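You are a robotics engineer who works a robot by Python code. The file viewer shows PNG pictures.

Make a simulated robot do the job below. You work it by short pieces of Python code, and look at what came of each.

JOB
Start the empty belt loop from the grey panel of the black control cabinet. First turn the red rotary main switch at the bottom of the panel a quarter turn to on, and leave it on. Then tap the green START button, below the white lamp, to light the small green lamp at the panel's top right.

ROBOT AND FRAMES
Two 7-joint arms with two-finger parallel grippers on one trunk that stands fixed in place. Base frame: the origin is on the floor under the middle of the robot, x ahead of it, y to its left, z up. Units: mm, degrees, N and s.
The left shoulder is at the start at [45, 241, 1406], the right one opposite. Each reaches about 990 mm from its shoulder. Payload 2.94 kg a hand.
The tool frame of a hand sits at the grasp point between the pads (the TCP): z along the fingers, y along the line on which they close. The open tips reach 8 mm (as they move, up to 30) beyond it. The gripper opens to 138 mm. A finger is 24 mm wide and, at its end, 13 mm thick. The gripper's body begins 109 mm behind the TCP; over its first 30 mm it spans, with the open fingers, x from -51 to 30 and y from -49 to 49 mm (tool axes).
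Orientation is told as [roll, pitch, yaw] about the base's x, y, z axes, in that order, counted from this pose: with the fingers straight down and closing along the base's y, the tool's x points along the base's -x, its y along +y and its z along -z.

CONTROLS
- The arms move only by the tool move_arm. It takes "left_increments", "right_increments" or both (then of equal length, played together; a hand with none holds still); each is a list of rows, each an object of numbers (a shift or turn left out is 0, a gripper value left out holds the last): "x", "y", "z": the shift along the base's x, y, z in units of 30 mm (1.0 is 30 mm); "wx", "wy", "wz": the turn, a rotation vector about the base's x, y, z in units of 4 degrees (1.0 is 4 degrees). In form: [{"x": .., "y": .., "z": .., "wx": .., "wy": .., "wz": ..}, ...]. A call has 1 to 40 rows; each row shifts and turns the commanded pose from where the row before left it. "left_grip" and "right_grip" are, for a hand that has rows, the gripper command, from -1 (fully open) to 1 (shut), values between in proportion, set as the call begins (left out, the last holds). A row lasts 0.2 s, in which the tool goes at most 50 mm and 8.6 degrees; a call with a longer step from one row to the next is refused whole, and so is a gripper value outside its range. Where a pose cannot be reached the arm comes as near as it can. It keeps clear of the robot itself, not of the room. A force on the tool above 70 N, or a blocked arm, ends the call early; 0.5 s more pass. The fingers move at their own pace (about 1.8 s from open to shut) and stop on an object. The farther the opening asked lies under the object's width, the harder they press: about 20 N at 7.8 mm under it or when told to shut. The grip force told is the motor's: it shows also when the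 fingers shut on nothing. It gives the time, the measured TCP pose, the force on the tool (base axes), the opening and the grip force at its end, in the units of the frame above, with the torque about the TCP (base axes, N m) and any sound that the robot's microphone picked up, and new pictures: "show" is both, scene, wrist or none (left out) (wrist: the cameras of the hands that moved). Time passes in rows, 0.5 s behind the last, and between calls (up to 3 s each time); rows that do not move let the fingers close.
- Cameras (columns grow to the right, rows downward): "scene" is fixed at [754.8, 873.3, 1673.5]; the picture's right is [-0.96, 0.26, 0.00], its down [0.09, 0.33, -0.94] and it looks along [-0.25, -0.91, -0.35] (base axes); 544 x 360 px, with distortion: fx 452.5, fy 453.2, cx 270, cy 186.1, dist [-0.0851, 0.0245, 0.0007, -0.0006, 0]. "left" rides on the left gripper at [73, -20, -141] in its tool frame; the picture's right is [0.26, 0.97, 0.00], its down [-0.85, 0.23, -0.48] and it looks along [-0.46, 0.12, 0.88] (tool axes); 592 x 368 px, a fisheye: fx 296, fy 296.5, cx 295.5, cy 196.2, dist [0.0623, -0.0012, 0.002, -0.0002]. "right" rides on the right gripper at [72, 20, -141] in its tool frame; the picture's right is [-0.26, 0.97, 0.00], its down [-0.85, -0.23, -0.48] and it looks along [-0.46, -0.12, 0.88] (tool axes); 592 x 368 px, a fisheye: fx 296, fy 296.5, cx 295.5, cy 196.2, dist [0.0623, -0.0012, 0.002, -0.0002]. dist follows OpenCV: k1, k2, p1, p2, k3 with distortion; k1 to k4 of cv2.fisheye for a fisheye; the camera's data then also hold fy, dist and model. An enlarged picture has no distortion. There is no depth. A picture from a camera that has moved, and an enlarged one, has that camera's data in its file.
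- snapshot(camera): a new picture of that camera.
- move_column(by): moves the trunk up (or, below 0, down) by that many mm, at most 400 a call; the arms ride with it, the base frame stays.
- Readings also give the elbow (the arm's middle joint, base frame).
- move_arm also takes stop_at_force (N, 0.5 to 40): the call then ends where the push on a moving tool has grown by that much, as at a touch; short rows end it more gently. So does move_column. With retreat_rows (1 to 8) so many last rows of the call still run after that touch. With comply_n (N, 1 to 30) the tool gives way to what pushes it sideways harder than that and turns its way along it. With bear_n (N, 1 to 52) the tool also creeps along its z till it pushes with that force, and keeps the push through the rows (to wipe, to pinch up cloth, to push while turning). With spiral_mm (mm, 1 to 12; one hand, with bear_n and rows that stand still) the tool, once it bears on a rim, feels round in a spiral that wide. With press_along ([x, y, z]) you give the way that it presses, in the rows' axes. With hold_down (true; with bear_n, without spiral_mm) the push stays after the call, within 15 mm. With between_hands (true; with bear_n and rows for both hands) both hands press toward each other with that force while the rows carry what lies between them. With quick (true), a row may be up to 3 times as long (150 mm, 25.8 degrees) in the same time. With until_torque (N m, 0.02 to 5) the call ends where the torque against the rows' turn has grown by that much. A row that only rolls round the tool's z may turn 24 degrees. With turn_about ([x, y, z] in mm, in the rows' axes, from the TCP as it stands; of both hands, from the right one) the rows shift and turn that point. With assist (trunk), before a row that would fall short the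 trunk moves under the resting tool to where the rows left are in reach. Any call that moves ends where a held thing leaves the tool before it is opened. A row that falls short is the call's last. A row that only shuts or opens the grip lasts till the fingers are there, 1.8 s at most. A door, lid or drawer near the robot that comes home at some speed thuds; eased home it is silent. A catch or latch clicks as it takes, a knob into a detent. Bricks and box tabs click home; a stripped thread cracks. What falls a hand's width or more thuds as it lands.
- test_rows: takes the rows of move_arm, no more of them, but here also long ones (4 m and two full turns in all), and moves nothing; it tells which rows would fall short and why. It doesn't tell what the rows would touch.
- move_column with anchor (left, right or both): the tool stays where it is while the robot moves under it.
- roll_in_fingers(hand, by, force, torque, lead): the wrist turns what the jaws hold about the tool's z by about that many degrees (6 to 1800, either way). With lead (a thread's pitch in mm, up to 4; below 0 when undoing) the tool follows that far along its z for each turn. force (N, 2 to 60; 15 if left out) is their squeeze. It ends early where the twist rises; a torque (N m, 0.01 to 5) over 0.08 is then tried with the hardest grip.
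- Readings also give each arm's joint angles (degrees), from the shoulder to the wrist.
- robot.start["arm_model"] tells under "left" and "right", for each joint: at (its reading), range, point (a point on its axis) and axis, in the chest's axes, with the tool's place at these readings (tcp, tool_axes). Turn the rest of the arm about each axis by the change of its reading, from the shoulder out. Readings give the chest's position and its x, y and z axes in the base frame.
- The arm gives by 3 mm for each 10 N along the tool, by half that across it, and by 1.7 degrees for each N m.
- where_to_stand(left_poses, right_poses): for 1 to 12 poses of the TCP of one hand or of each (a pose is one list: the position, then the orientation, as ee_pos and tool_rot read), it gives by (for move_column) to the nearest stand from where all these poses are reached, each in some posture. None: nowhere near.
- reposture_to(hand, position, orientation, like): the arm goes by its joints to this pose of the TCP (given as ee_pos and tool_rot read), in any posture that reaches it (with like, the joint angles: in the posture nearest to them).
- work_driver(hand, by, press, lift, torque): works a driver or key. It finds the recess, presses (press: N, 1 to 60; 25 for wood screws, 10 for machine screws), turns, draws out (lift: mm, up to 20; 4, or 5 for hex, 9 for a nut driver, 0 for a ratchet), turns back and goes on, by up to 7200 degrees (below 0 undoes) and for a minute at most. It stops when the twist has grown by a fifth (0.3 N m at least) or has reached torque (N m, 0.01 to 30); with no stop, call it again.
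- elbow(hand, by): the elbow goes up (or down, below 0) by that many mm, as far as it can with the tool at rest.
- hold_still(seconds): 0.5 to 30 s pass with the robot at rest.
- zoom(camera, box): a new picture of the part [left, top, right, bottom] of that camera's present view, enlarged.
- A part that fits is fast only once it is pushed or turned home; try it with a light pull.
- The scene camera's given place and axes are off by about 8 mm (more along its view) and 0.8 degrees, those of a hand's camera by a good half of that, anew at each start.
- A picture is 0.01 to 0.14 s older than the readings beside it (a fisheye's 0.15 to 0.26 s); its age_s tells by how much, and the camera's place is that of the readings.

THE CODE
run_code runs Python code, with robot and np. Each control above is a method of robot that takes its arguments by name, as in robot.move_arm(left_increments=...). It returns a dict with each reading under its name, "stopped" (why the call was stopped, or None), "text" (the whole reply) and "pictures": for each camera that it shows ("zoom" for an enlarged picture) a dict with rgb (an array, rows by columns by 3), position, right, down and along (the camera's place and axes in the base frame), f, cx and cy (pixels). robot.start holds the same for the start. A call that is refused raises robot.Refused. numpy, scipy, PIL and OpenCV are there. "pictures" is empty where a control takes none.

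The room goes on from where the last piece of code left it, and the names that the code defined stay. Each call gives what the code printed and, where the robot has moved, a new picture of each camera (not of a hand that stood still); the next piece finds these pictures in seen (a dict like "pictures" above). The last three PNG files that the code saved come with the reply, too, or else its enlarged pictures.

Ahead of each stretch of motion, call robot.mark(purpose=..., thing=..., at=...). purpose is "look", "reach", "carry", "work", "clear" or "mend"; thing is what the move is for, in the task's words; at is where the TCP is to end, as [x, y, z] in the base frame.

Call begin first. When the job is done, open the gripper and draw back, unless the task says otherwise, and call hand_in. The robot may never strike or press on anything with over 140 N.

Request:
begin()

```text
The code runs in /workdir/runs/start0.
time: 0.0
left_ee_pos: [546.1, 103.1, 1425.6]
left_tool_rot: [-0.1, 0.1, 0.1]
left_contact_force: [0.8, 0.6, -0.3]
left_moment: [-0.01, 0.03, -0.03]
left_gripper_width: 137.9
left_finger_force: 0.1
left_joint angles: [106.6, 48.5, -68.1, 70.9, -72.6, 110.2, -130.3]
left_elbow: [363.3, 369.4, 1557.9]
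right_ee_pos: [506.1, -335.0, 1453.5]
right_tool_rot: [0.0, 0.1, 0.0]
right_contact_force: [0.7, -0.1, 0.4]
right_moment: [0.01, -0.01, 0.03]
right_gripper_width: 137.9
right_finger_force: 0.1
right_joint angles: [104.2, 76.5, -70.0, 78.2, -71.4, 115.2, -150.9]
right_elbow: [252.0, -517.1, 1553.2]
trunk travel left (down, up): [-550.0, 184.0]
chest position: [3.4, -0.5, 1379.6]
chest axes: [[1.0, 0.0004, -0.01], [-0.0004, 1.0, 0.0002], [0.01, -0.0002, 1.0]]
at 0 s; pictures: scene, right, left
```

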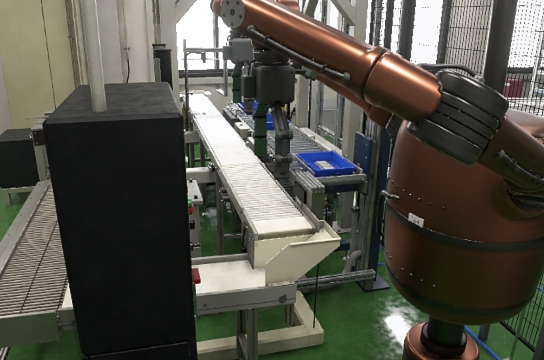

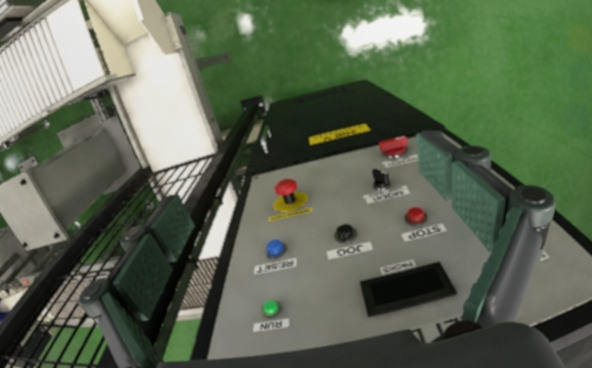

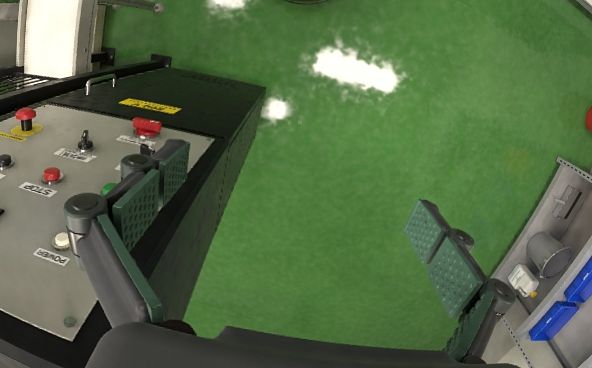

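```python
import numpy as np, cv2
from PIL import Image
np.set_printoptions(precision=3, suppress=True, linewidth=150)
print(robot.start.keys())
for k,v in robot.start['pictures'].items():
    print(k, {a:(b if a!='rgb' else b.shape) for a,b in v.items()})
print(robot.start['arm_model'])
for k in ['scene','left','right']:
    im=robot.start['pictures'][k]['rgb']
    Image.fromarray(im).resize((im.shape[1]*2,im.shape[0]*2),Image.LANCZOS).save(f'{k}0.png')
```

```text
dict_keys(['stopped', 'text', 'time', 'left_ee_pos', 'left_tool_rot', 'left_contact_force', 'left_moment', 'left_gripper_width', 'left_finger_force', 'left_joint angles', 'left_elbow', 'right_ee_pos', 'right_tool_rot', 'right_contact_force', 'right_moment', 'right_gripper_width', 'right_finger_force', 'right_joint angles', 'right_elbow', 'trunk travel left (down, up)', 'chest position', 'chest axes', 'pictures', 'arm_model'])
scene {'position': array([ 754.8,  873.3, 1673.5]), 'right': array([-0.965,  0.263,  0.   ]), 'down': array([ 0.091,  0.334, -0.938]), 'along': array([-0.247, -0.905, -0.346]), 'f': 452.5, 'cx': 270.0, 'cy': 186.1, 'fy': 453.2, 'dist': array([-0.085,  0.025,  0.001, -0.001,  0.   ]), 'model': 'radial', 'age_s': 0.11, 'rgb': (360, 544, 3)}
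right {'position': array([ 434.3, -314. , 1594.1]), 'right': array([0.261, 0.965, 0.002]), 'down': array([ 0.849, -0.23 ,  0.476]), 'along': array([ 0.46 , -0.122, -0.879]), 'f': 296.0, 'cx': 295.5, 'cy': 196.2, 'fy': 296.5, 'dist': array([ 0.062, -0.001,  0.002, -0.   ]), 'model': 'fisheye', 'age_s': 0.186, 'rgb': (368, 592, 3)}
left {'position': array([ 473.3,   82.8, 1567.6]), 'right': array([-0.264,  0.965,  0.   ]), 'down': array([0.848, 0.231, 0.477]), 'along': array([ 0.46 ,  0.126, -0.879]), 'f': 296.0, 'cx': 295.5, 'cy': 196.2, 'fy': 296.5, 'dist': array([ 0.062, -0.001,  0.002, -0.   ]), 'model': 'fisheye', 'age_s': 0.184, 'rgb': (368, 592, 3)}
{'left': {'at': [106.59, 48.45, -68.15, 70.92, -72.59, 110.17, -130.27], 'range': [[-66.0, 170.0], [-23.0, 147.0], [-147.0, 147.0], [2.0, 144.0], [-164.0, 164.0], [-115.0, 115.0], [-172.0, 172.0]], 'point': [[19.5, 175.2, 0.1], [40.5, 240.8, 26.9], [132.5, 288.4, 70.3], [358.4, 370.8, 179.2], [446.0, 313.7, 227.2], [537.9, 103.1, 309.2], [538.5, 103.1, 254.2]], 'axis': [[0.0001, -0.9554, -0.2954], [-0.2858, -0.2831, 0.9155], [-0.8191, -0.4238, -0.3867], [0.4504, -0.0575, -0.891], [-0.6035, 0.7158, -0.3513], [0.7626, 0.6469, 0.0079], [-0.0104, 0.0001, 0.9999]], 'slides': [False, False, False, False, False, False, False], 'tcp': [540.6, 103.1, 52.2], 'tool_axes': [[-0.9999, -0.0007, -0.0104], [-0.0007, 1.0, -0.0001], [0.0104, -0.0001, -0.9999]]}, 'right': {'at': [104.24, 76.52, -70.04, 78.17, -71.42, 115.16, -150.86], 'range': [[-66.0, 170.0], [-23.0, 147.0], [-147.0, 147.0], [2.0, 144.0], [-164.0, 164.0], [-115.0, 115.0], [-172.0, 172.0]], 'point': [[19.5, -174.7, 0.1], [40.7, -240.6, 26.1], [96.2, -328.7, 68.2], [248.0, -514.9, 177.8], [345.7, -494.5, 235.0], [498.5, -333.7, 336.6], [499.1, -333.7, 281.6]], 'axis': [[-0.0001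, -0.9553, 0.2957], [0.2462, -0.2866, -0.9259], [0.4943, -0.7846, 0.3743], [-0.516, 0.0817, 0.8527], [0.7861, 0.4407, 0.4335], [-0.4871, 0.8734, -0.0047], [0.0103, 0.0004, -1.0]], 'slides': [False, False, False, False, False, False, False], 'tcp': [501.1, -333.6, 79.6], 'tool_axes': [[-0.9999, -0.0002, -0.0103], [-0.0002, 1.0, 0.0004], [0.0103, 0.0004, -1.0]]}}
at 0 s; pictures: scene0.png, left0.png, right0.png
```

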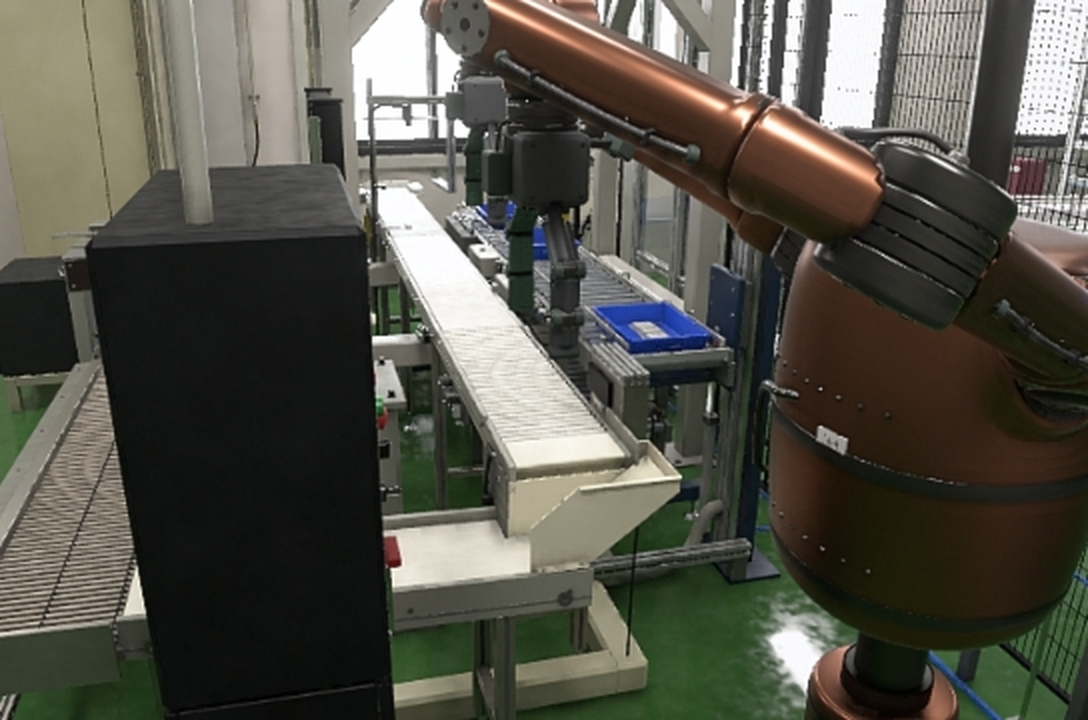

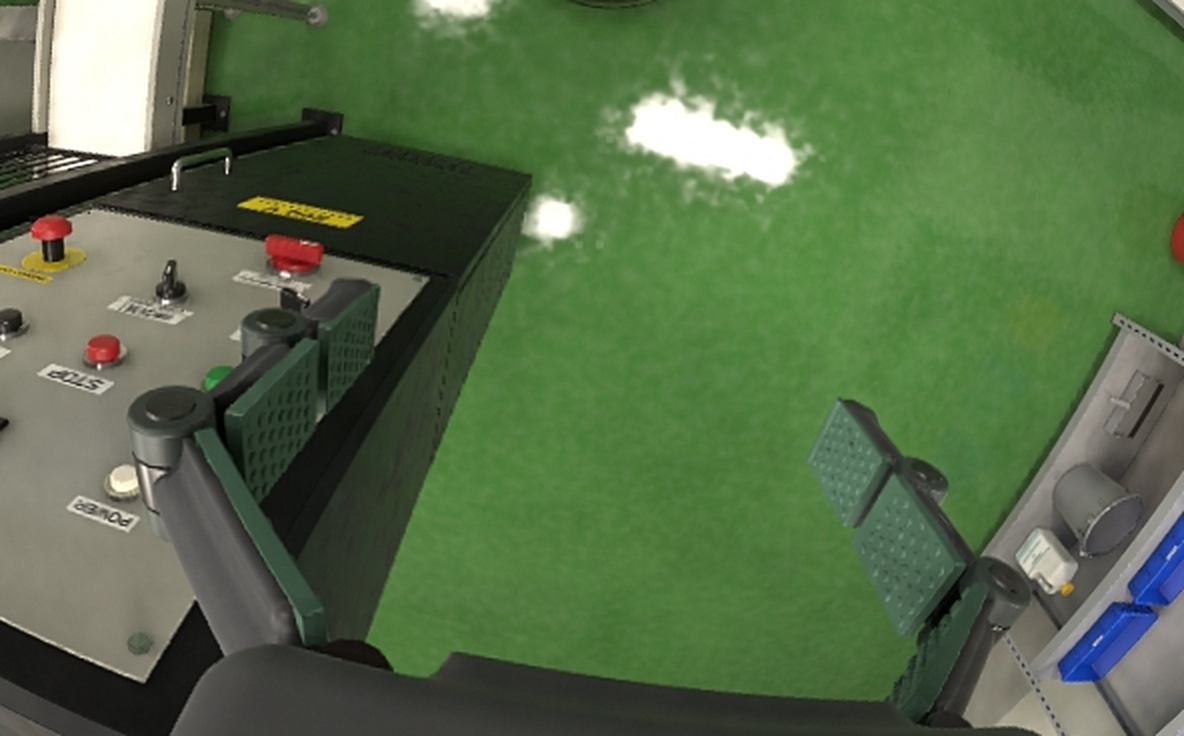

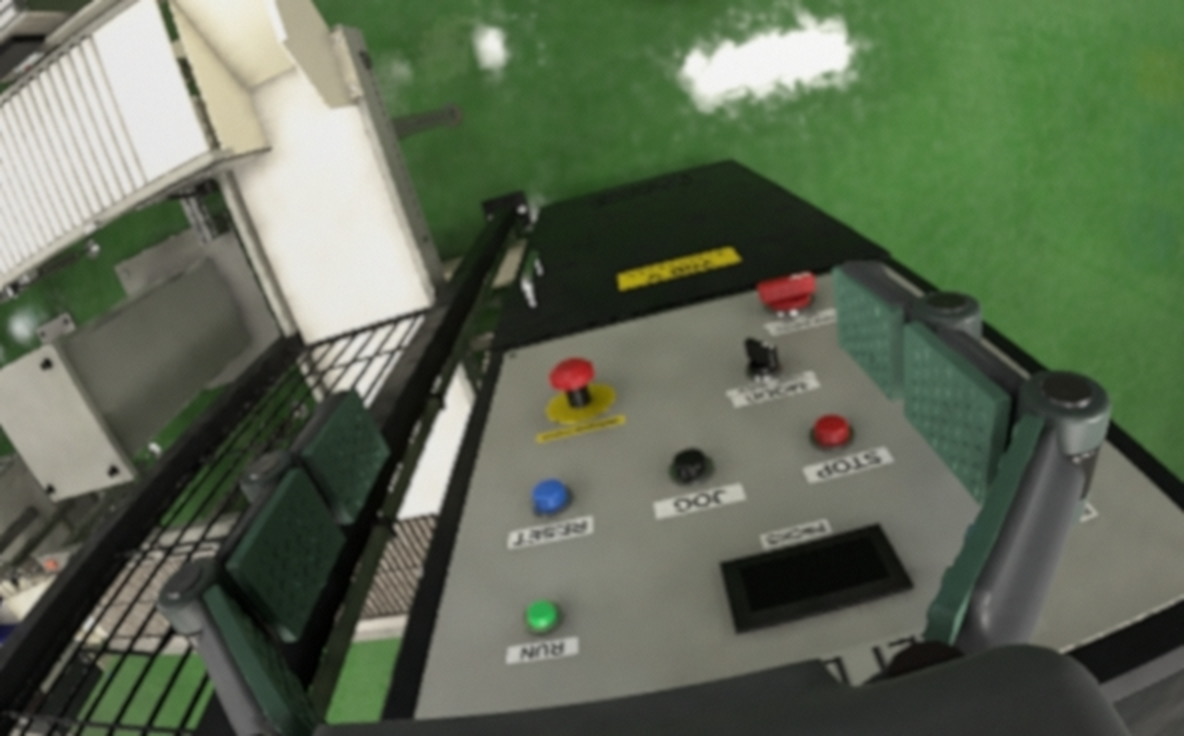

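```python
Z={}
def zz(name,cam,box):
    r=robot.zoom(camera=cam,box=box)
    p=r['pictures']['zoom']; Z[name]=p
    print(name,{a:(b if a!='rgb' else b.shape) for a,b in p.items()})
    Image.fromarray(p['rgb']).save(name+'.png')
    return p
zz('l_sw','left',[106,98,186,158])
zz('r_sw','right',[354,117,434,177])
zz('s_sw','scene',[160,170,250,300])
```

```text
l_sw {'position': array([ 473.3,   82.8, 1567.6]), 'right': array([-0.264,  0.965,  0.   ]), 'down': array([0.848, 0.231, 0.477]), 'along': array([ 0.46 ,  0.126, -0.879]), 'f': 1637.9, 'cx': 1224.1, 'cy': 722.4, 'age_s': 0.184, 'rgb': (592, 592, 3)}
r_sw {'position': array([ 434.3, -314. , 1594.1]), 'right': array([0.261, 0.965, 0.002]), 'down': array([ 0.849, -0.23 ,  0.476]), 'along': array([ 0.46 , -0.122, -0.879]), 'f': 1920.4, 'cx': -384.6, 'cy': 637.3, 'age_s': 0.186, 'rgb': (592, 592, 3)}
s_sw {'position': array([ 754.8,  873.3, 1673.5]), 'right': array([-0.965,  0.263,  0.   ]), 'down': array([ 0.091,  0.334, -0.938]), 'along': array([-0.247, -0.905, -0.346]), 'f': 1238.7, 'cx': 451.3, 'cy': 44.1, 'age_s': 0.11, 'rgb': (358, 544, 3)}
at 0 s; pictures: l_sw.png, r_sw.png, s_sw.png
```

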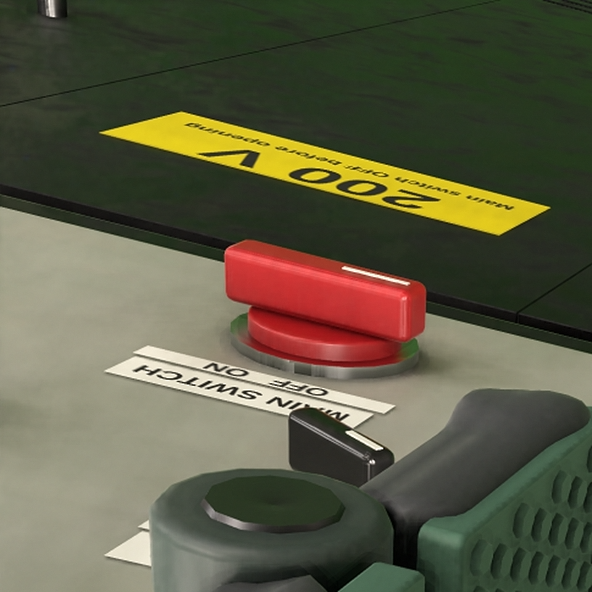

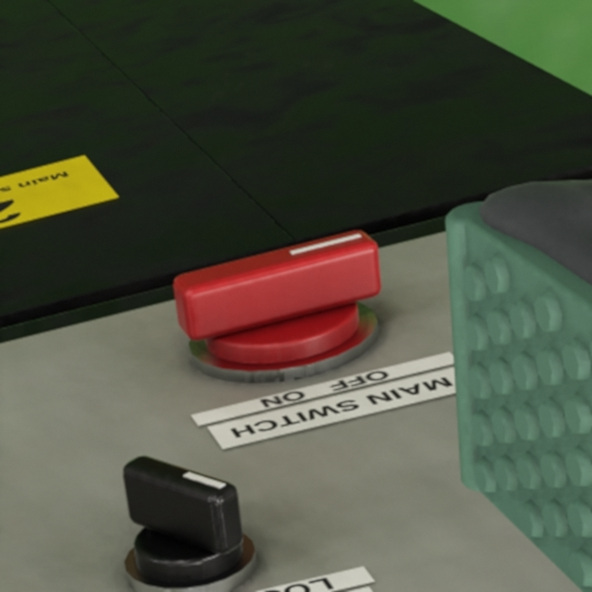

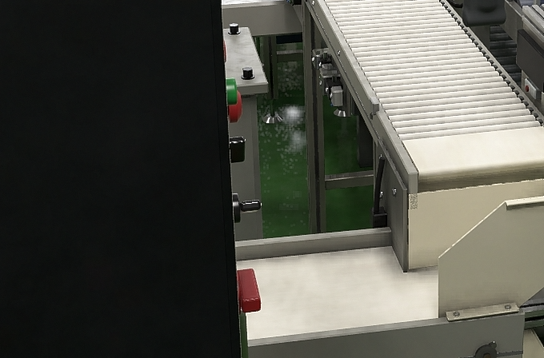

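```python
zz('l_a','left',[0,95,150,245])
zz('r_a','right',[320,130,470,280])
zz('l_b','left',[20,150,160,290])
```

```text
l_a {'position': array([ 473.3,   82.8, 1567.6]), 'right': array([-0.264,  0.965,  0.   ]), 'down': array([0.848, 0.231, 0.477]), 'along': array([ 0.46 ,  0.126, -0.879]), 'f': 640.1, 'cx': 929.6, 'cy': 380.7, 'age_s': 0.184, 'rgb': (592, 592, 3)}
r_a {'position': array([ 434.3, -314. , 1594.1]), 'right': array([0.261, 0.965, 0.002]), 'down': array([ 0.849, -0.23 ,  0.476]), 'along': array([ 0.46 , -0.122, -0.879]), 'f': 1012.3, 'cx': -84.3, 'cy': 260.5, 'age_s': 0.186, 'rgb': (592, 592, 3)}
l_b {'position': array([ 473.3,   82.8, 1567.6]), 'right': array([-0.264,  0.965,  0.   ]), 'down': array([0.848, 0.231, 0.477]), 'along': array([ 0.46 ,  0.126, -0.879]), 'f': 750.3, 'cx': 956.9, 'cy': 211.0, 'age_s': 0.184, 'rgb': (592, 592, 3)}
at 0 s; pictures: l_a.png, r_a.png, l_b.png
```

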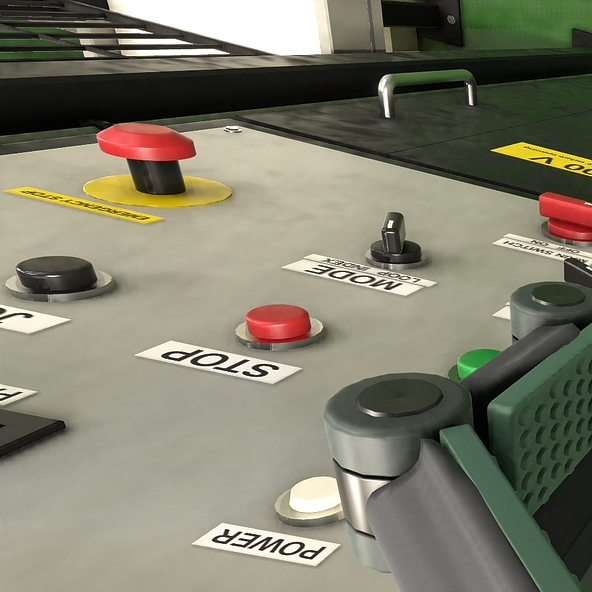

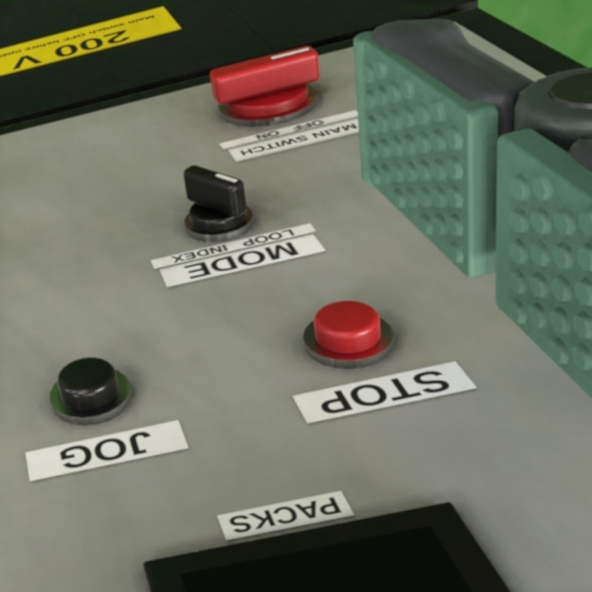

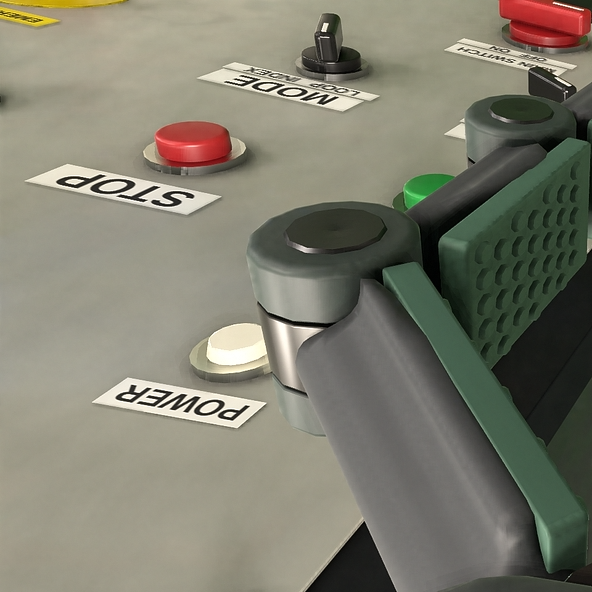

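```python
def ray(p,u,v):
    d=p['along']+p['right']*(u-p['cx'])/p['f']+p['down']*(v-p['cy'])/p.get('fy',p['f'])
    return np.array(p['position'],float), d/np.linalg.norm(d)
def tri(*obs):
    A=np.zeros((3,3));b=np.zeros(3);R=[]
    for n,u,v in obs:
        o,d=ray(Z[n],u,v);M=np.eye(3)-np.outer(d,d);A+=M;b+=M@o;R.append((o,d))
    X=np.linalg.solve(A,b)
    return X,[round(float(np.linalg.norm(np.cross(X-o,d))),1) for o,d in R]
pts={
'mark_in':[('l_sw',343,267),('r_sw',291,252)],
'mark_out':[('l_sw',409,283),('r_sw',360,236)],
'stop_top':[('l_a',277,314),('r_a',347,316)],
'jog_top':[('l_a',55,266),('r_a',87,373)],
'stoplab1':[('l_a',135,354),('r_a',307,422)],
'stoplab2':[('l_a',170,340),('r_a',293,396)],
'stoplab3':[('l_a',303,368),('r_a',459,362)],
'stoplab4':[('l_a',274,384),('r_a',476,387)],
'mode1':[('l_a',282,267),('r_a',168,287)],
'mode2':[('l_a',405,296),('r_a',326,250)],
'ms1':[('l_sw',105,371),('r_sw',222,449)],
'ms2':[('l_sw',132,352),('r_sw',191,416)],
'ms3':[('l_sw',395,406),('r_sw',450,352)],
'y1':[('l_sw',550,208),('r_sw',87,156)],
'y2':[('l_sw',501,235),('r_sw',119,197)],
}
P={}
for k,o in pts.items():
    P[k],e=tri(*o);print(k,P[k],e)
print(tri(('l_sw',325,268),('r_sw',277,256),('s_sw',254,287)))
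```

```text
mark_in [ 662.636 -160.317 1027.135] [6.0, 6.0]
mark_out [ 662.766 -139.607 1026.916] [5.6, 5.6]
stop_top [ 679.823 -205.556 1261.539] [3.8, 3.8]
jog_top [ 681.62  -307.765 1259.67 ] [4.1, 4.1]
stoplab1 [ 692.363 -235.351 1301.053] [3.0, 3.0]
stoplab2 [ 692.234 -235.311 1285.619] [3.1, 3.1]
stoplab3 [ 691.237 -175.422 1286.939] [2.8, 2.8]
stoplab4 [ 692.015 -176.252 1301.721] [3.1, 3.1]
mode1 [ 692.728 -261.794 1192.554] [4.1, 4.1]
mode2 [ 691.426 -190.656 1194.484] [4.5, 4.5]
ms1 [ 691.961 -201.162 1086.757] [5.4, 5.4]
ms2 [ 690.828 -204.249 1066.87 ] [7.2, 7.2]
ms3 [ 690.835 -127.763 1062.452] [5.6, 5.6]
y1 [ 692.9   -175.289  791.893] [8.1, 8.1]
y2 [ 693.608 -175.46   849.524] [7.5, 7.5]
(array([ 661.148, -165.779, 1041.728]), [6.9, 10.0, 7.1])
at 0 s; pictures: none, as the robot has not moved
```

```python
zz('r_f1','right',[130,180,220,270])
zz('r_f2','right',[400,120,490,210])
zz('r_b','right',[230,160,410,340])
```

```text
r_f1 {'position': array([ 434.3, -314. , 1594.1]), 'right': array([0.261, 0.965, 0.002]), 'down': array([ 0.849, -0.23 ,  0.476]), 'along': array([ 0.46 , -0.122, -0.879]), 'f': 1629.9, 'cx': 1015.6, 'cy': 118.5, 'age_s': 0.186, 'rgb': (592, 592, 3)}
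r_f2 {'position': array([ 434.3, -314. , 1594.1]), 'right': array([0.261, 0.965, 0.002]), 'down': array([ 0.849, -0.23 ,  0.476]), 'along': array([ 0.46 , -0.122, -0.879]), 'f': 1493.9, 'cx': -546.1, 'cy': 479.0, 'age_s': 0.186, 'rgb': (592, 592, 3)}
r_b {'position': array([ 434.3, -314. , 1594.1]), 'right': array([0.261, 0.965, 0.002]), 'down': array([ 0.849, -0.23 ,  0.476]), 'along': array([ 0.46 , -0.122, -0.879]), 'f': 880.4, 'cx': 211.0, 'cy': 113.3, 'age_s': 0.186, 'rgb': (592, 592, 3)}
at 0 s; pictures: r_f1.png, r_f2.png, r_b.png
```

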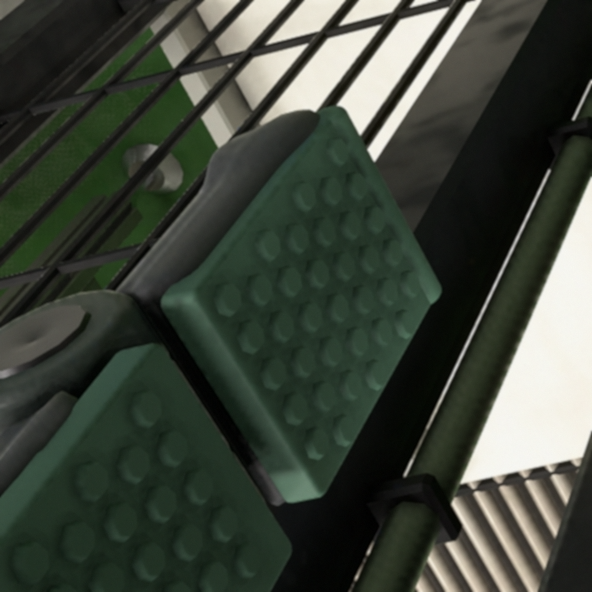

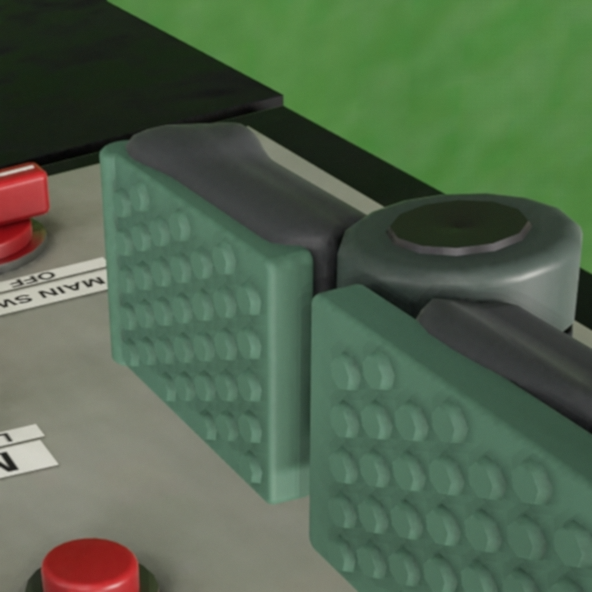

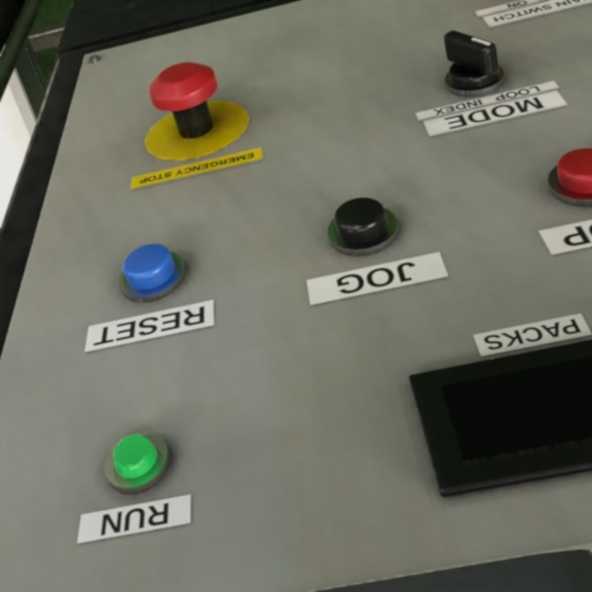

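```python
from scipy.spatial.transform import Rotation as Rot, Slerp
R0=np.diag([-1.,1,-1])
def Rtool(rpy): return Rot.from_euler('xyz',rpy,degrees=True).as_matrix()@R0
def rpy_of(R): return Rot.from_matrix(R@R0.T).as_euler('xyz',degrees=True)
S=robot.start
pr=np.array(S['right_ee_pos']);Rr=Rtool(S['right_tool_rot'])
def onplane(n,u,v,pt,nrm):
    o,d=ray(Z[n],u,v);t=np.dot(np.array(pt)-o,nrm)/np.dot(d,nrm);return o+t*d
for n,u,v,s in [('r_f1',342,107,-1),('r_f1',441,294,-1),('r_f1',192,297,-1),('r_f1',322,494,-1),('r_f2',101,152,1),('r_f2',113,360,1),('r_f2',270,255,1),('r_f2',272,501,1)]:
    X=onplane(n,u,v,pr+Rr[:,1]*s*69.5,Rr[:,1]);print(n,Rr.T@(X-pr))
ex=np.array([1.,0,0])
print('start',onplane('l_b',432,184,[680,0,0],ex),'power',onplane('l_b',238,337,[682,0,0],ex),'run',onplane('r_b',135,452,[682,0,0],ex), 'reset',onplane('r_b',148,261,[681,0,0],ex))
for u,v in [(224,250),(246,240),(424,284),(407,294)]: print(onplane('l_sw',u,v,[662.5,0,0],ex))
Rfwd=Rot.from_euler('y',-90,degrees=True).as_matrix()@R0
def Rx(a): return Rot.from_euler('x',a,degrees=True).as_matrix()
def row(dp,dR=np.eye(3)):
    w=Rot.from_matrix(dR).as_rotvec(degrees=True)/4
    return dict(x=dp[0]/30,y=dp[1]/30,z=dp[2]/30,wx=w[0],wy=w[1],wz=w[2])
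def seg(p0,Ra,p1,Rb,n):
    w=Rot.from_matrix(Rb@Ra.T).as_rotvec()/n
    return [row((np.array(p1)-p0)/n,Rot.from_rotvec(w).as_matrix()) for i in range(n)]
for a0 in (-90,90):
    Ra=Rx(a0)@Rfwd;Rb=Rx(a0+90)@Rfwd
    pre=np.array([570,-166,1033.]);g=np.array([655,-166,1033.]);st=np.array([640,-105,1261.])
    rows=seg(pr,Rr,pre,Ra,18)+seg(pre,Ra,g,Ra,2)+seg(g,Ra,g,Rb,6)+seg(g,Rb,pre,Rb,2)+seg(pre,Rb,st-[50,0,0],Rb,6)+seg(st-[50,0,0],Rb,st,Rb,2)
    r=robot.test_rows(right_increments=rows);print(a0,rpy_of(Ra),r)
```

```text
r_f1 [ 11.458 -69.5    13.318]
r_f1 [-13.553 -69.5    13.291]
r_f1 [ 11.821 -69.5   -22.579]
r_f1 [-12.267 -69.5   -21.626]
r_f2 [17.593 69.5   -2.899]
r_f2 [-4.617 69.5   -2.541]
r_f2 [ 19.453  69.5   -35.776]
r_f2 [ -2.172  69.5   -35.731]
start [ 680.    -104.744 1265.97 ] power [ 682.    -102.55  1372.615] run [ 682.    -409.359 1368.296] reset [ 681.    -411.19  1256.114]
[ 662.5   -183.308 1056.96 ]
[ 662.5   -183.674 1043.369]
[ 662.5   -129.959 1041.599]
[ 662.5   -129.808 1054.333]
-90 [-90.   0.  90.] {'stopped': None, 'text': 'right hand would fall short: row 18, 19, 20, 21, 22, 23, 24, 25, 26, 27, 28, 29 (row 18: joint 3, 5 at its end (1 is at the shoulder); short by 16.0 mm and 4.0 degrees; another posture of the arm reaches the last pose; with assist the robot looks for a place from which the rows are in reach)', 'right hand would fall short': 'row 18, 19, 20, 21, 22, 23, 24, 25, 26, 27, 28, 29 (row 18: joint 3, 5 at its end (1 is at the shoulder); short by 16.0 mm and 4.0 degrees; another posture of the arm reaches the last pose; with assist the robot looks for a place from which the rows are in reach)', 'pictures': {}}
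90 [ 90.   0. -90.] {'stopped': None, 'text': "right hand would fall short: row 18, 19, 20, 21, 22, 23, 24, 25, 26, 27, 28, 29, 30, 31, 32, 33, 34, 35, 36 (row 18: the arm would meet the robot's body; short by 3.0 mm and 1.0 degrees; another posture of the arm reaches the last pose; with assist the robot looks for a place from which the rows are in reach)", 'right hand would fall short': "row 18, 19, 20, 21, 22, 23, 24, 25, 26, 27, 28, 29, 30, 31, 32, 33, 34, 35, 36 (row 18: the arm would meet the robot's body; short by 3.0 mm and 1.0 degrees; another posture of the arm reaches the last pose; with assist the robot looks for a place from which the rows are in reach)", 'pictures': {}}
at 0 s; pictures: scene
```

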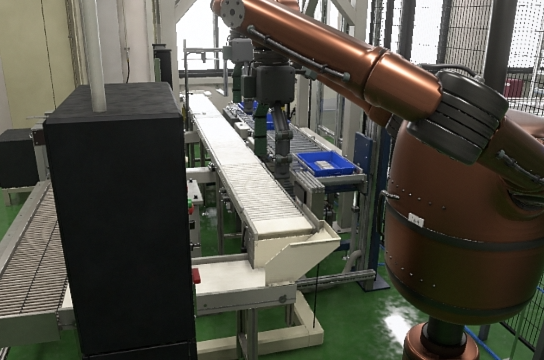

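```python
AM=S['arm_model']
C0=np.array(S['chest position']);CA=np.array(S['chest axes'])
print(CA, CA.T@np.array(AM['right']['tcp'])+C0, CA@np.array(AM['right']['tcp'])+C0)
pl=np.array(S['left_ee_pos']);Rl=Rtool(S['left_tool_rot'])
for hand,p0,Rs in (('right',pr,Rr),('left',pl,Rl)):
  for a0 in (-90,90):
    Ra=Rx(a0)@Rfwd;Rb=Rx(a0+90)@Rfwd
    pre=np.array([590,-166,1033.]);g=np.array([655,-166,1033.]);st=np.array([640,-105,1261.])
    rows=seg(p0,Rs,pre,Ra,18)+seg(pre,Ra,g,Ra,2)+seg(g,Ra,g,Rb,6)+seg(g,Rb,pre,Rb,2)+seg(pre,Rb,st-[50,0,0],Rb,6)+seg(st-[50,0,0],Rb,st,Rb,2)
    r=robot.test_rows(**{hand+'_increments':rows});print(hand,a0,r['text'])
    poses=[list(pre)+list(rpy_of(Ra)),list(g)+list(rpy_of(Ra)),list(g)+list(rpy_of(Rx(a0+89)@Rfwd)),list(st)+list(rpy_of(Rx(a0+89)@Rfwd))]
    print(robot.where_to_stand(**{hand+'_poses':[[float(x) for x in p] for p in poses]})['text'])
```

```text
[[ 1.    0.   -0.01]
 [-0.    1.    0.  ]
 [ 0.01 -0.    1.  ]] [ 505.429 -333.915 1454.122] [ 503.571 -334.285 1464.278]
right -90 right hand would fall short: row 18, 19, 20, 21, 22, 23, 24, 25, 26, 27, 28, 29 (row 18: joint 3, 5 at its end (1 is at the shoulder); short by 17.0 mm and 5.0 degrees; another posture of the arm reaches the last pose; with assist the robot looks for a place from which the rows are in reach)
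by: 0.0
right 90 right hand would fall short: row 18, 19, 25, 26, 27, 28, 29, 30, 31, 32, 33, 34, 35, 36 (row 18: the arm would meet the robot's body; short by 5.0 mm and 1.0 degrees; another posture of the arm reaches the last pose; with assist the robot looks for a place from which the rows are in reach)
by: 0.0
left -90 every row is in reach
by: -200.0
left 90 left hand would fall short: row 24, 25, 26, 27, 28, 29, 30, 31, 32, 33, 34, 35, 36 (row 24: joint 2, 7 at its end (1 is at the shoulder); short by 1.0 mm and 13.0 degrees; another posture of the arm reaches the last pose; with assist the robot looks for a place from which the rows are in reach)
by: -200.0
at 0 s; pictures: scene
```

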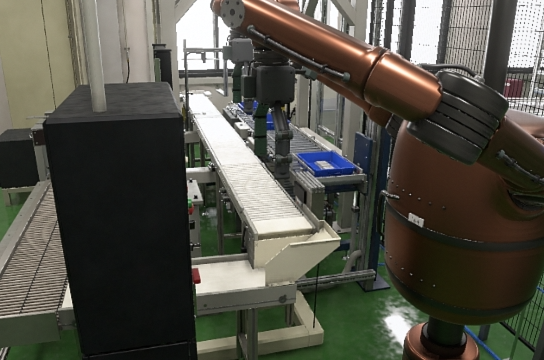

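```python
from scipy.optimize import least_squares
def fk(hand,q,C=C0,A=CA):
    m=AM[hand];R=np.eye(3);t=np.zeros(3);J=[]
    for i in range(7):
        a=np.array(m['axis'][i]);a=a/np.linalg.norm(a);p=np.array(m['point'][i])
        J.append(A.T@(R@p+t)+C)
        Ri=Rot.from_rotvec(a*np.radians(q[i]-m['at'][i])).as_matrix()
        t=R@(p-Ri@p)+t;R=R@Ri
    return A.T@(R@np.array(m['tcp'])+t)+C, A.T@R@np.array(m['tool_axes']).T, np.array(J)
def ik(hand,p,R,q0,w=0.02,C=C0):
    rg=np.array(AM[hand]['range']);mid=rg.mean(1);half=(rg[:,1]-rg[:,0])/2
    def f(q):
        pp,RR,_=fk(hand,q,C)
        return np.r_[(pp-p),Rot.from_matrix(RR@R.T).as_rotvec(degrees=True)*5,w*(q-q0),0.6*((q-mid)/half)**5]
    s=least_squares(f,np.clip(q0,rg[:,0]+.01,rg[:,1]-.01),bounds=(rg[:,0],rg[:,1]));return s.x,np.linalg.norm(s.fun[:6])
def sim(hand,way,q):
    q=np.array(q,float)
    for (p0,Ra),(p1,Rb),n in way:
        sl=Slerp([0,1],Rot.from_matrix([Ra,Rb]))
        for i in range(1,n+1):
            q,e=ik(hand,p0+(p1-p0)*i/n,sl(i/n).as_matrix(),q)
            if i%3==0 or i==n: 
                _,_,J=fk(hand,q);print(np.round(q),round(e,1),'elb',np.round(J[3]),'wr',np.round(J[5]))
        print('--')
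Ra=Rx(-90)@Rfwd;Rb=Rfwd
sim('left',[((pl,Rl),(pre,Ra),18),((pre,Ra),(g,Ra),2),((g,Ra),(g,Rb),6),((g,Rb),(pre,Rb),2),((pre,Rb),(st,Rb),6)],AM['left']['at'])
zz('l_f1','left',[130,125,220,215])
zz('l_f2','left',[385,185,475,275])
```

```text
[ 102.   54.  -71.   89.  -76.   86. -110.] 0.0 elb [ 353.  412. 1535.] wr [ 498.  104. 1607.]
[ 97.  55. -73. 104. -93.  67. -83.] 0.0 elb [ 356.  425. 1507.] wr [ 446.   89. 1512.]
[  90.   48.  -74.  115. -126.   65.  -47.] 0.0 elb [ 382.  398. 1457.] wr [ 397.   54. 1401.]
[  83.   34.  -79.  117. -160.   78.  -18.] 0.0 elb [ 409.  332. 1379.] wr [ 358.   -1. 1279.]
[ 101.    7. -111.  101. -164.   90.   31.] 0.0 elb [ 404.  135. 1427.] wr [ 336.  -75. 1154.]
[  93.  -17. -124.   69. -160.   96.   49.] 0.0 elb [ 341.   22. 1330.] wr [ 333. -166. 1033.]
--
[  92.  -17. -127.   58. -159.   86.   48.] 0.0 elb [ 341.   25. 1322.] wr [ 398. -166. 1033.]
--
[  94.  -19. -130.   57. -155.   84.    5.] 0.0 elb [ 335.   15. 1327.] wr [ 398. -166. 1033.]
[  94.  -19. -131.   57. -155.   84.  -40.] 0.0 elb [ 334.   13. 1327.] wr [ 398. -166. 1033.]
--
[  96.  -19. -127.   68. -155.   95.  -38.] 0.0 elb [ 333.    9. 1337.] wr [ 333. -166. 1033.]
--
[ 113.   -8. -122.   84. -148.   93.  -36.] 0.0 elb [ 351.   30. 1455.] wr [ 358. -135. 1147.]
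[ 127.    3. -121.   95. -142.   87.  -37.] 0.0 elb [ 337.   64. 1564.] wr [ 383. -105. 1261.]
--
l_f1 {'position': array([ 473.3,   82.8, 1567.6]), 'right': array([-0.264,  0.965,  0.   ]), 'down': array([0.848, 0.231, 0.477]), 'along': array([ 0.46 ,  0.126, -0.879]), 'f': 1633.9, 'cx': 1016.6, 'cy': 457.5, 'age_s': 0.184, 'rgb': (592, 592, 3)}
l_f2 {'position': array([ 473.3,   82.8, 1567.6]), 'right': array([-0.264,  0.965,  0.   ]), 'down': array([0.848, 0.231, 0.477]), 'along': array([ 0.46 ,  0.126, -0.879]), 'f': 1560.7, 'cx': -484.1, 'cy': 92.9, 'age_s': 0.184, 'rgb': (592, 592, 3)}
at 0 s; pictures: l_f1.png, l_f2.png
```

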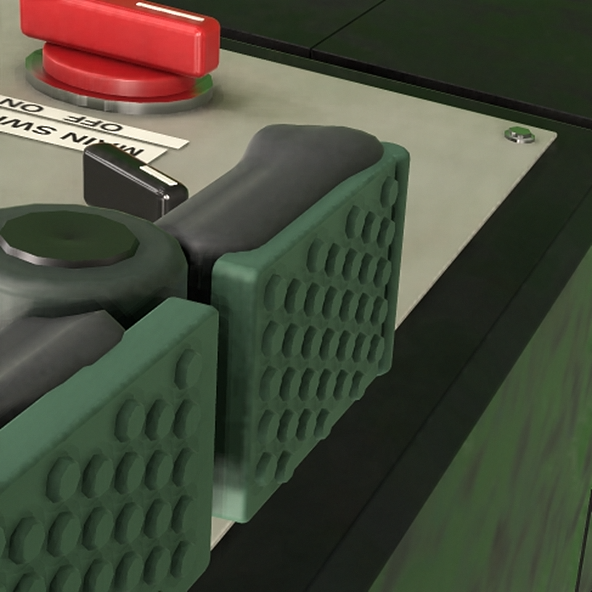

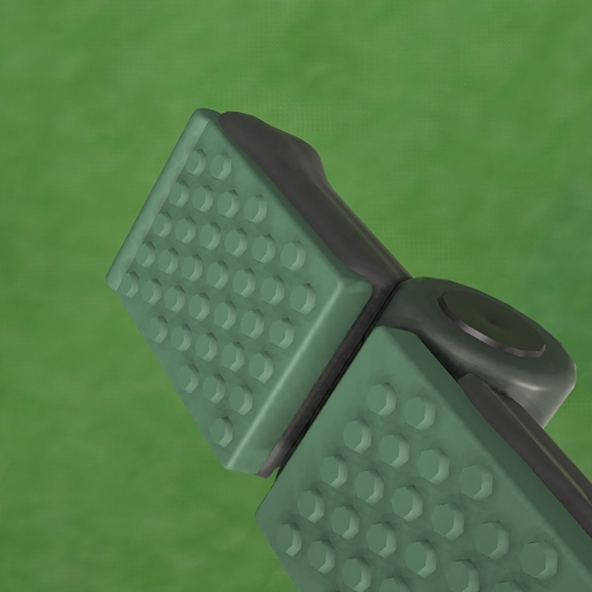

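```python
rng=np.random.default_rng(0)
def sols(hand,p,R,C=C0,n=25):
    rg=np.array(AM[hand]['range']);out=[]
    for i in range(n):
        q,e=ik(hand,p,R,rng.uniform(rg[:,0],rg[:,1]),w=0.0005,C=C)
        if e<1 and not any(np.abs(q-o).max()<10 for o in out): out.append(q)
    for q in out:
        _,_,J=fk(hand,q,C);print('   ',np.round(q),'elb',np.round(J[3]))
for dz in (0,-200):
  for hand in ('right','left'):
    for a0 in (-90,90):
        print(dz,hand,a0);sols(hand,np.array([620,-166,1035.]),Rx(a0)@Rfwd,C0+[0,0,dz],10)
print('sim right -90')
sim('right',[((pr,Rr),(pre,Ra),18),((pre,Ra),(g,Ra),2),((g,Ra),(g,Rb),6),((g,Rb),(pre,Rb),2),((pre,Rb),(st,Rb),6)],AM['right']['at'])
print('sim right 90')
Ra2=Rx(90)@Rfwd;Rb2=Rx(180)@Rfwd
sim('right',[((pr,Rr),(pre,Ra2),18),((pre,Ra2),(g,Ra2),2),((g,Ra2),(g,Rb2),6),((g,Rb2),(pre,Rb2),2),((pre,Rb2),(st,Rb2),6)],AM['right']['at'])
```

```text
0 right -90
    [ -6. -19.  -4.  96. -54.  -1. -55.] elb [  17. -124. 1025.]
    [  6.  22. -36.  94. -76. -37.   8.] elb [  83. -372. 1029.]
0 right 90
    [  -5.   -7.   -1.   97. -136.    2. -141.] elb [  17. -201. 1007.]
    [  51.   46. -102.   99.  -45.  -83. -141.] elb [ 300. -458. 1216.]
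    [ 12.  33. -39. 115. 131.  50. -13.] elb [ 127. -432. 1067.]
0 left -90
    [  63.   -2. -108.   65.  -20.  -92. -145.] elb [ 343.  150. 1187.]
    [ 35.  -5. -60.  80. 121.  72.  -9.] elb [ 241.  168. 1079.]
    [  94.  -17. -127.   64. -157.   91.   50.] elb [ 338.   17. 1333.]
0 left 90
    [ 44.  -3. -82.  60. -50. -79.  19.] elb [ 275.  164. 1106.]
    [ 24. -11. -49.  81. 109.  60. 165.] elb [ 179.  142. 1052.]
-200 right -90
    [ 124.   20. -145.  126. -164.   96. -102.] elb [ 370. -185. 1386.]
    [ 20.  32. -21. 133. 163.  63. 136.] elb [ 177. -429.  885.]
    [ 19.  30. -40. 122. -39. -61. -25.] elb [ 172. -408.  871.]
-200 right 90
    [  9.   4. -24. 122. -36. -47. 124.] elb [ 109. -259.  813.]
    [  79.   58. -112.  126.  -25.  -91. -145.] elb [ 338. -479. 1191.]
    [ 27.  42. -31. 133. 162.  69. -31.] elb [ 213. -473.  940.]
-200 left -90
    [ 43.  -5. -48. 101. 133.  80. -36.] elb [279. 158. 911.]
    [ 38. -11. -54.  83. -59. -72. 161.] elb [243. 128. 893.]
    [ 112.    2. -123.   98.   26.  -98. -123.] elb [ 380.   90. 1282.]
    [ 125.   -6. -119.   85. -139.   87.   50.] elb [ 323.   19. 1329.]
-200 left 90
    [ 51.  -2. -67.  85. -44. -85.  -9.] elb [312. 166. 940.]
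    [ 39.  -8. -45. 102. 130.  76. 141.] elb [258. 147. 897.]
sim right -90
[ 108.   78.  -81.   97.  -81.   99. -151.] 0.0 elb [ 242. -519. 1563.] wr [ 465. -261. 1630.]
[ 108.   76.  -87.  113.  -97.   89. -145.] 0.0 elb [ 257. -509. 1562.] wr [ 419. -203. 1530.]
[ 106.   67.  -95.  125. -120.   86. -135.] 0.0 elb [ 300. -476. 1550.] wr [ 377. -165. 1415.]
[ 103.   53. -108.  130. -146.   92. -123.] 0.0 elb [ 360. -412. 1517.] wr [ 345. -147. 1289.]
[ 102.   31. -130.  123. -164.  101. -109.] 0.0 elb [ 412. -287. 1471.] wr [ 329. -148. 1159.]
[  96.    6. -147.  106. -164.  107. -101.] 17.9 elb [ 410. -155. 1383.] wr [ 331. -145. 1040.]
--
[  97.    8. -147.   97. -164.   97. -103.] 25.0 elb [ 412. -162. 1393.] wr [ 396. -137. 1043.]
--
[  97.    8. -147.   97. -164.   97.  -58.] 25.0 elb [ 412. -162. 1393.] wr [ 396. -137. 1043.]
[  97.    8. -147.   97. -164.   97.  -13.] 25.0 elb [ 412. -162. 1393.] wr [ 396. -137. 1043.]
--
[  96.    6. -147.  107. -164.  107.  -11.] 17.9 elb [ 410. -155. 1383.] wr [ 331. -145. 1040.]
--
[ 113.    9. -146.  116. -161.  101.   -9.] 0.0 elb [ 394. -138. 1496.] wr [ 358. -136. 1147.]
[ 128.   17. -140.  120. -156.   89.  -16.] 0.0 elb [ 351. -152. 1607.] wr [ 383. -105. 1261.]
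--
sim right 90
[  98.   87.  -73.   95.  -67.   88. -136.] 0.0 elb [ 202. -558. 1531.] wr [ 465. -352. 1630.]
[  88.   94.  -75.  111.  -73.   60. -120.] 0.0 elb [ 159. -584. 1508.] wr [ 419. -354. 1530.]
[  79.   95.  -77.  123. -101.   36.  -87.] 0.0 elb [ 153. -592. 1488.] wr [ 377. -336. 1415.]
[  53.   84.  -58.  133. -155.   44.  -36.] 0.0 elb [ 188. -592. 1397.] wr [ 345. -298. 1289.]
[  -3.   19.   -3.  125. -164.   42.  -95.] 0.0 elb [  33. -372. 1024.] wr [ 329. -240. 1159.]
[ -10.   -6.   -2.  104. -156.    5. -120.] 0.0 elb [ -14. -212. 1007.] wr [ 333. -166. 1033.]
--
[   0.   -7.    2.   93. -148.    4. -129.] 0.0 elb [  51. -208. 1007.] wr [ 398. -166. 1033.]
--
[   0.   -7.   -1.   90. -122.   -1. -110.] 0.0 elb [  53. -203. 1008.] wr [ 398. -166. 1033.]
[   1.   -4.   -7.   88. -102.   -7.  -82.] 0.0 elb [  56. -222. 1006.] wr [ 398. -166. 1033.]
--
[  -9.   -2.  -12.   97. -100.   -9.  -83.] 0.0 elb [  -8. -228. 1006.] wr [ 333. -166. 1033.]
--
[   4.    7.  -29.  110.  -55.  -37. -123.] 0.0 elb [  72. -278. 1008.] wr [ 358. -135. 1147.]
[  20.    8.  -33.  117.  -41.  -57. -134.] 0.0 elb [ 177. -274. 1035.] wr [ 383. -105. 1261.]
--
at 0 s; pictures: none, as the robot has not moved
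```

```python
POSE={}  # picture name -> (camera, tcp, R)
for n in Z:
    POSE[n]=('L',pl,Rl) if n.startswith('l_') else (('R',pr,Rr) if n.startswith('r_') else ('S',np.zeros(3),np.eye(3)))
def cam(n,c):
    k,p,R=POSE[n];d=c[k];z=Z[n]
    dR=R@Rot.from_rotvec(np.radians(d[3:])).as_matrix()@R.T
    return np.array(z['position'])+R@d[:3], dR@np.array([z['right'],z['down'],z['along']]).T
def proj(n,X,c):
    o,A=cam(n,c);v=A.T@(X-o);z=Z[n]
    return np.array([z['cx']+z['f']*v[0]/v[2],z['cy']+z['f']*v[1]/v[2]])
def cray(n,u,v,c):
    o,A=cam(n,c);z=Z[n];d=A@np.array([(u-z['cx'])/z['f'],(v-z['cy'])/z['f'],1]);return o,d/np.linalg.norm(d)
def cplane(n,u,v,pt,nrm,c):
    o,d=cray(n,u,v,c);return o+d*np.dot(np.array(pt)-o,nrm)/np.dot(d,nrm)
pads=[('r_f1',342,107,1,-1,0),('r_f1',441,294,-1,-1,0),('r_f1',192,297,1,-1,1),('r_f1',322,494,-1,-1,1),
('r_f2',101,152,1,1,0),('r_f2',113,360,-1,1,0),('r_f2',270,255,1,1,1),('r_f2',272,501,-1,1,1),
('l_f1',409,152,1,-1,0),('l_f1',392,368,-1,-1,0),('l_f1',255,270,1,-1,1),('l_f1',247,522,-1,-1,1),
('l_f2',199,109,1,1,0),('l_f2',106,281,-1,1,0),('l_f2',345,282,1,1,1),('l_f2',226,468,-1,1,1)]
pts.pop('ms3',None)
pts['ms2']=[('l_sw',132,352),('r_sw',191,416)]
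pts['ms3']=[('l_sw',395,406),('r_sw',450,352)]
pts['jog_top']=[('l_a',55,266),('r_a',87,373),('r_b',360,211)]
pts['es1']=[('l_a',5,190),('r_b',132,188)]
pts['es2']=[('l_a',165,219),('r_b',262,148)]
pts['screw']=[('l_a',232,128),('r_b',95,59)]
flat=['stoplab1','stoplab2','stoplab3','stoplab4','mode1','mode2','ms1','ms2','ms3','es1','es2']
def bundle(pts,flat,extra=None,verbose=True):
    keys=list(pts);X0=np.array([tri(*pts[k])[0] for k in keys])
    def unpack(x): return {'L':x[:6],'R':x[6:12],'S':x[12:18]},x[18:22],x[22:25],x[25:].reshape(-1,3)
    def f(x):
        c,pg,pln,X=unpack(x);r=[]
        for k in 'LR': r+=list(c[k][:3]/3)+list(c[k][3:]/0.35)
        r+=list(c['S'][:3]/6)+list(c['S'][3:]/0.6)
        r+=[(pg[0]-8)/1.5,(pg[2]-11.7)/.7,(pg[3]-69.5)/1]
        for n,u,v,sx,sy,b in pads:
            _,p,R=POSE[n];r+=list((proj(n,p+R@np.array([sx*pg[2],sy*pg[3],pg[b]]),c)-[u,v])/5)
        for k,Xk in zip(keys,X):
            for n,u,v in pts[k]: r+=list((proj(n,Xk,c)-[u,v])/1.5)
            if k in flat: r.append((Xk[0]-pln[0]-pln[1]*(Xk[1]+200)-pln[2]*(Xk[2]-1200))/0.4)
        r.append(pln[2]/0.003)
        if extra: r+=extra(dict(zip(keys,X)),c)
        return np.array(r)
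    s=least_squares(f,np.r_[np.zeros(18),8,-27,12,69.5,692,0,0,X0.ravel()],loss='soft_l1',x_scale='jac')
    c,pg,pln,X=unpack(s.x)
    if verbose:
        print('cost',s.cost,c,'pad',pg,'plane',pln)
        for k,Xk in zip(keys,X): print(k,Xk,[np.round(proj(n,Xk,c)-[u,v],1).tolist() for n,u,v in pts[k]])
    return c,pln,dict(zip(keys,X))
c,pln,X=bundle(pts,flat)
print('start',cplane('l_b',432,184,[pln[0]-12,0,0],ex,c))
for u,v in [(224,250),(246,240),(424,284),(407,294)]: print(cplane('l_sw',u,v,X['mark_in'],ex,c))
for u,v in [(175,279),(362,231),(379,246),(189,294)]: print(cplane('r_sw',u,v,X['mark_in'],ex,c))
```

```text
cost 24.811858235928945 {'L': array([-1.061, -5.305, -2.054, -0.021,  0.712,  0.359]), 'R': array([-1.943, -3.214,  1.767,  0.1  , -0.324,  0.21 ]), 'S': array([ 0., -0.,  0.,  0.,  0.,  0.])} pad [  8.043 -25.298  11.71   69.658] plane [689.671  -0.003   0.001]
mark_in [ 660.731 -166.514 1029.57 ] [[0.1, -0.2], [0.0, 0.2]]
mark_out [ 661.053 -145.936 1029.179] [[-0.3, 0.9], [-0.1, -0.8]]
stop_top [ 677.735 -211.635 1263.5  ] [[0.1, -0.5], [0.1, 0.4]]
jog_top [ 678.134 -312.456 1262.608] [[0.3, -1.4], [0.1, 0.4], [0.1, 0.5]]
stoplab1 [ 689.945 -241.099 1303.066] [[-0.1, 0.4], [-0.0, -0.4]]
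stoplab2 [ 689.888 -241.075 1287.69 ] [[-0.1, 0.5], [-0.1, -0.3]]
stoplab3 [ 689.731 -181.793 1288.456] [[-0.1, 1.1], [-0.2, -0.6]]
stoplab4 [ 689.937 -182.671 1303.336] [[-0.4, -0.6], [0.3, -0.4]]
mode1 [ 689.86  -267.186 1195.505] [[-0.2, 0.4], [-0.0, -0.5]]
mode2 [ 689.591 -196.88  1196.335] [[0.4, -0.3], [-0.1, 0.7]]
ms1 [ 689.565 -207.198 1089.45 ] [[-0.0, -0.2], [0.1, 0.0]]
ms2 [ 689.458 -210.623 1069.322] [[0.5, -2.5], [0.2, 8.4]]
y1 [ 690.19  -181.552  794.852] [[-0.1, 0.2], [-0.0, -0.2]]
y2 [ 691.009 -181.709  852.485] [[-0.2, 0.5], [-0.1, -0.5]]
ms3 [ 689.24  -134.298 1064.266] [[0.2, -0.0], [-0.1, 0.3]]
es1 [ 690.213 -432.132 1178.173] [[0.1, 0.1], [-0.1, 0.1]]
es2 [ 690.052 -356.139 1168.246] [[-0.0, -0.3], [0.1, 0.1]]
screw [ 688.312 -476.422  986.507] [[-0.1, 0.3], [-0.1, -0.3]]
start [ 677.671 -112.665 1263.108]
[ 660.731 -197.245 1041.941]
[ 660.731 -197.877 1027.45 ]
[ 660.731 -142.189 1026.591]
[ 660.731 -141.846 1040.143]
[ 660.731 -200.879 1027.245]
[ 660.731 -144.601 1027.058]
[ 660.731 -144.686 1041.912]
[ 660.731 -200.423 1041.688]
at 0 s; pictures: none, as the robot has not moved
```

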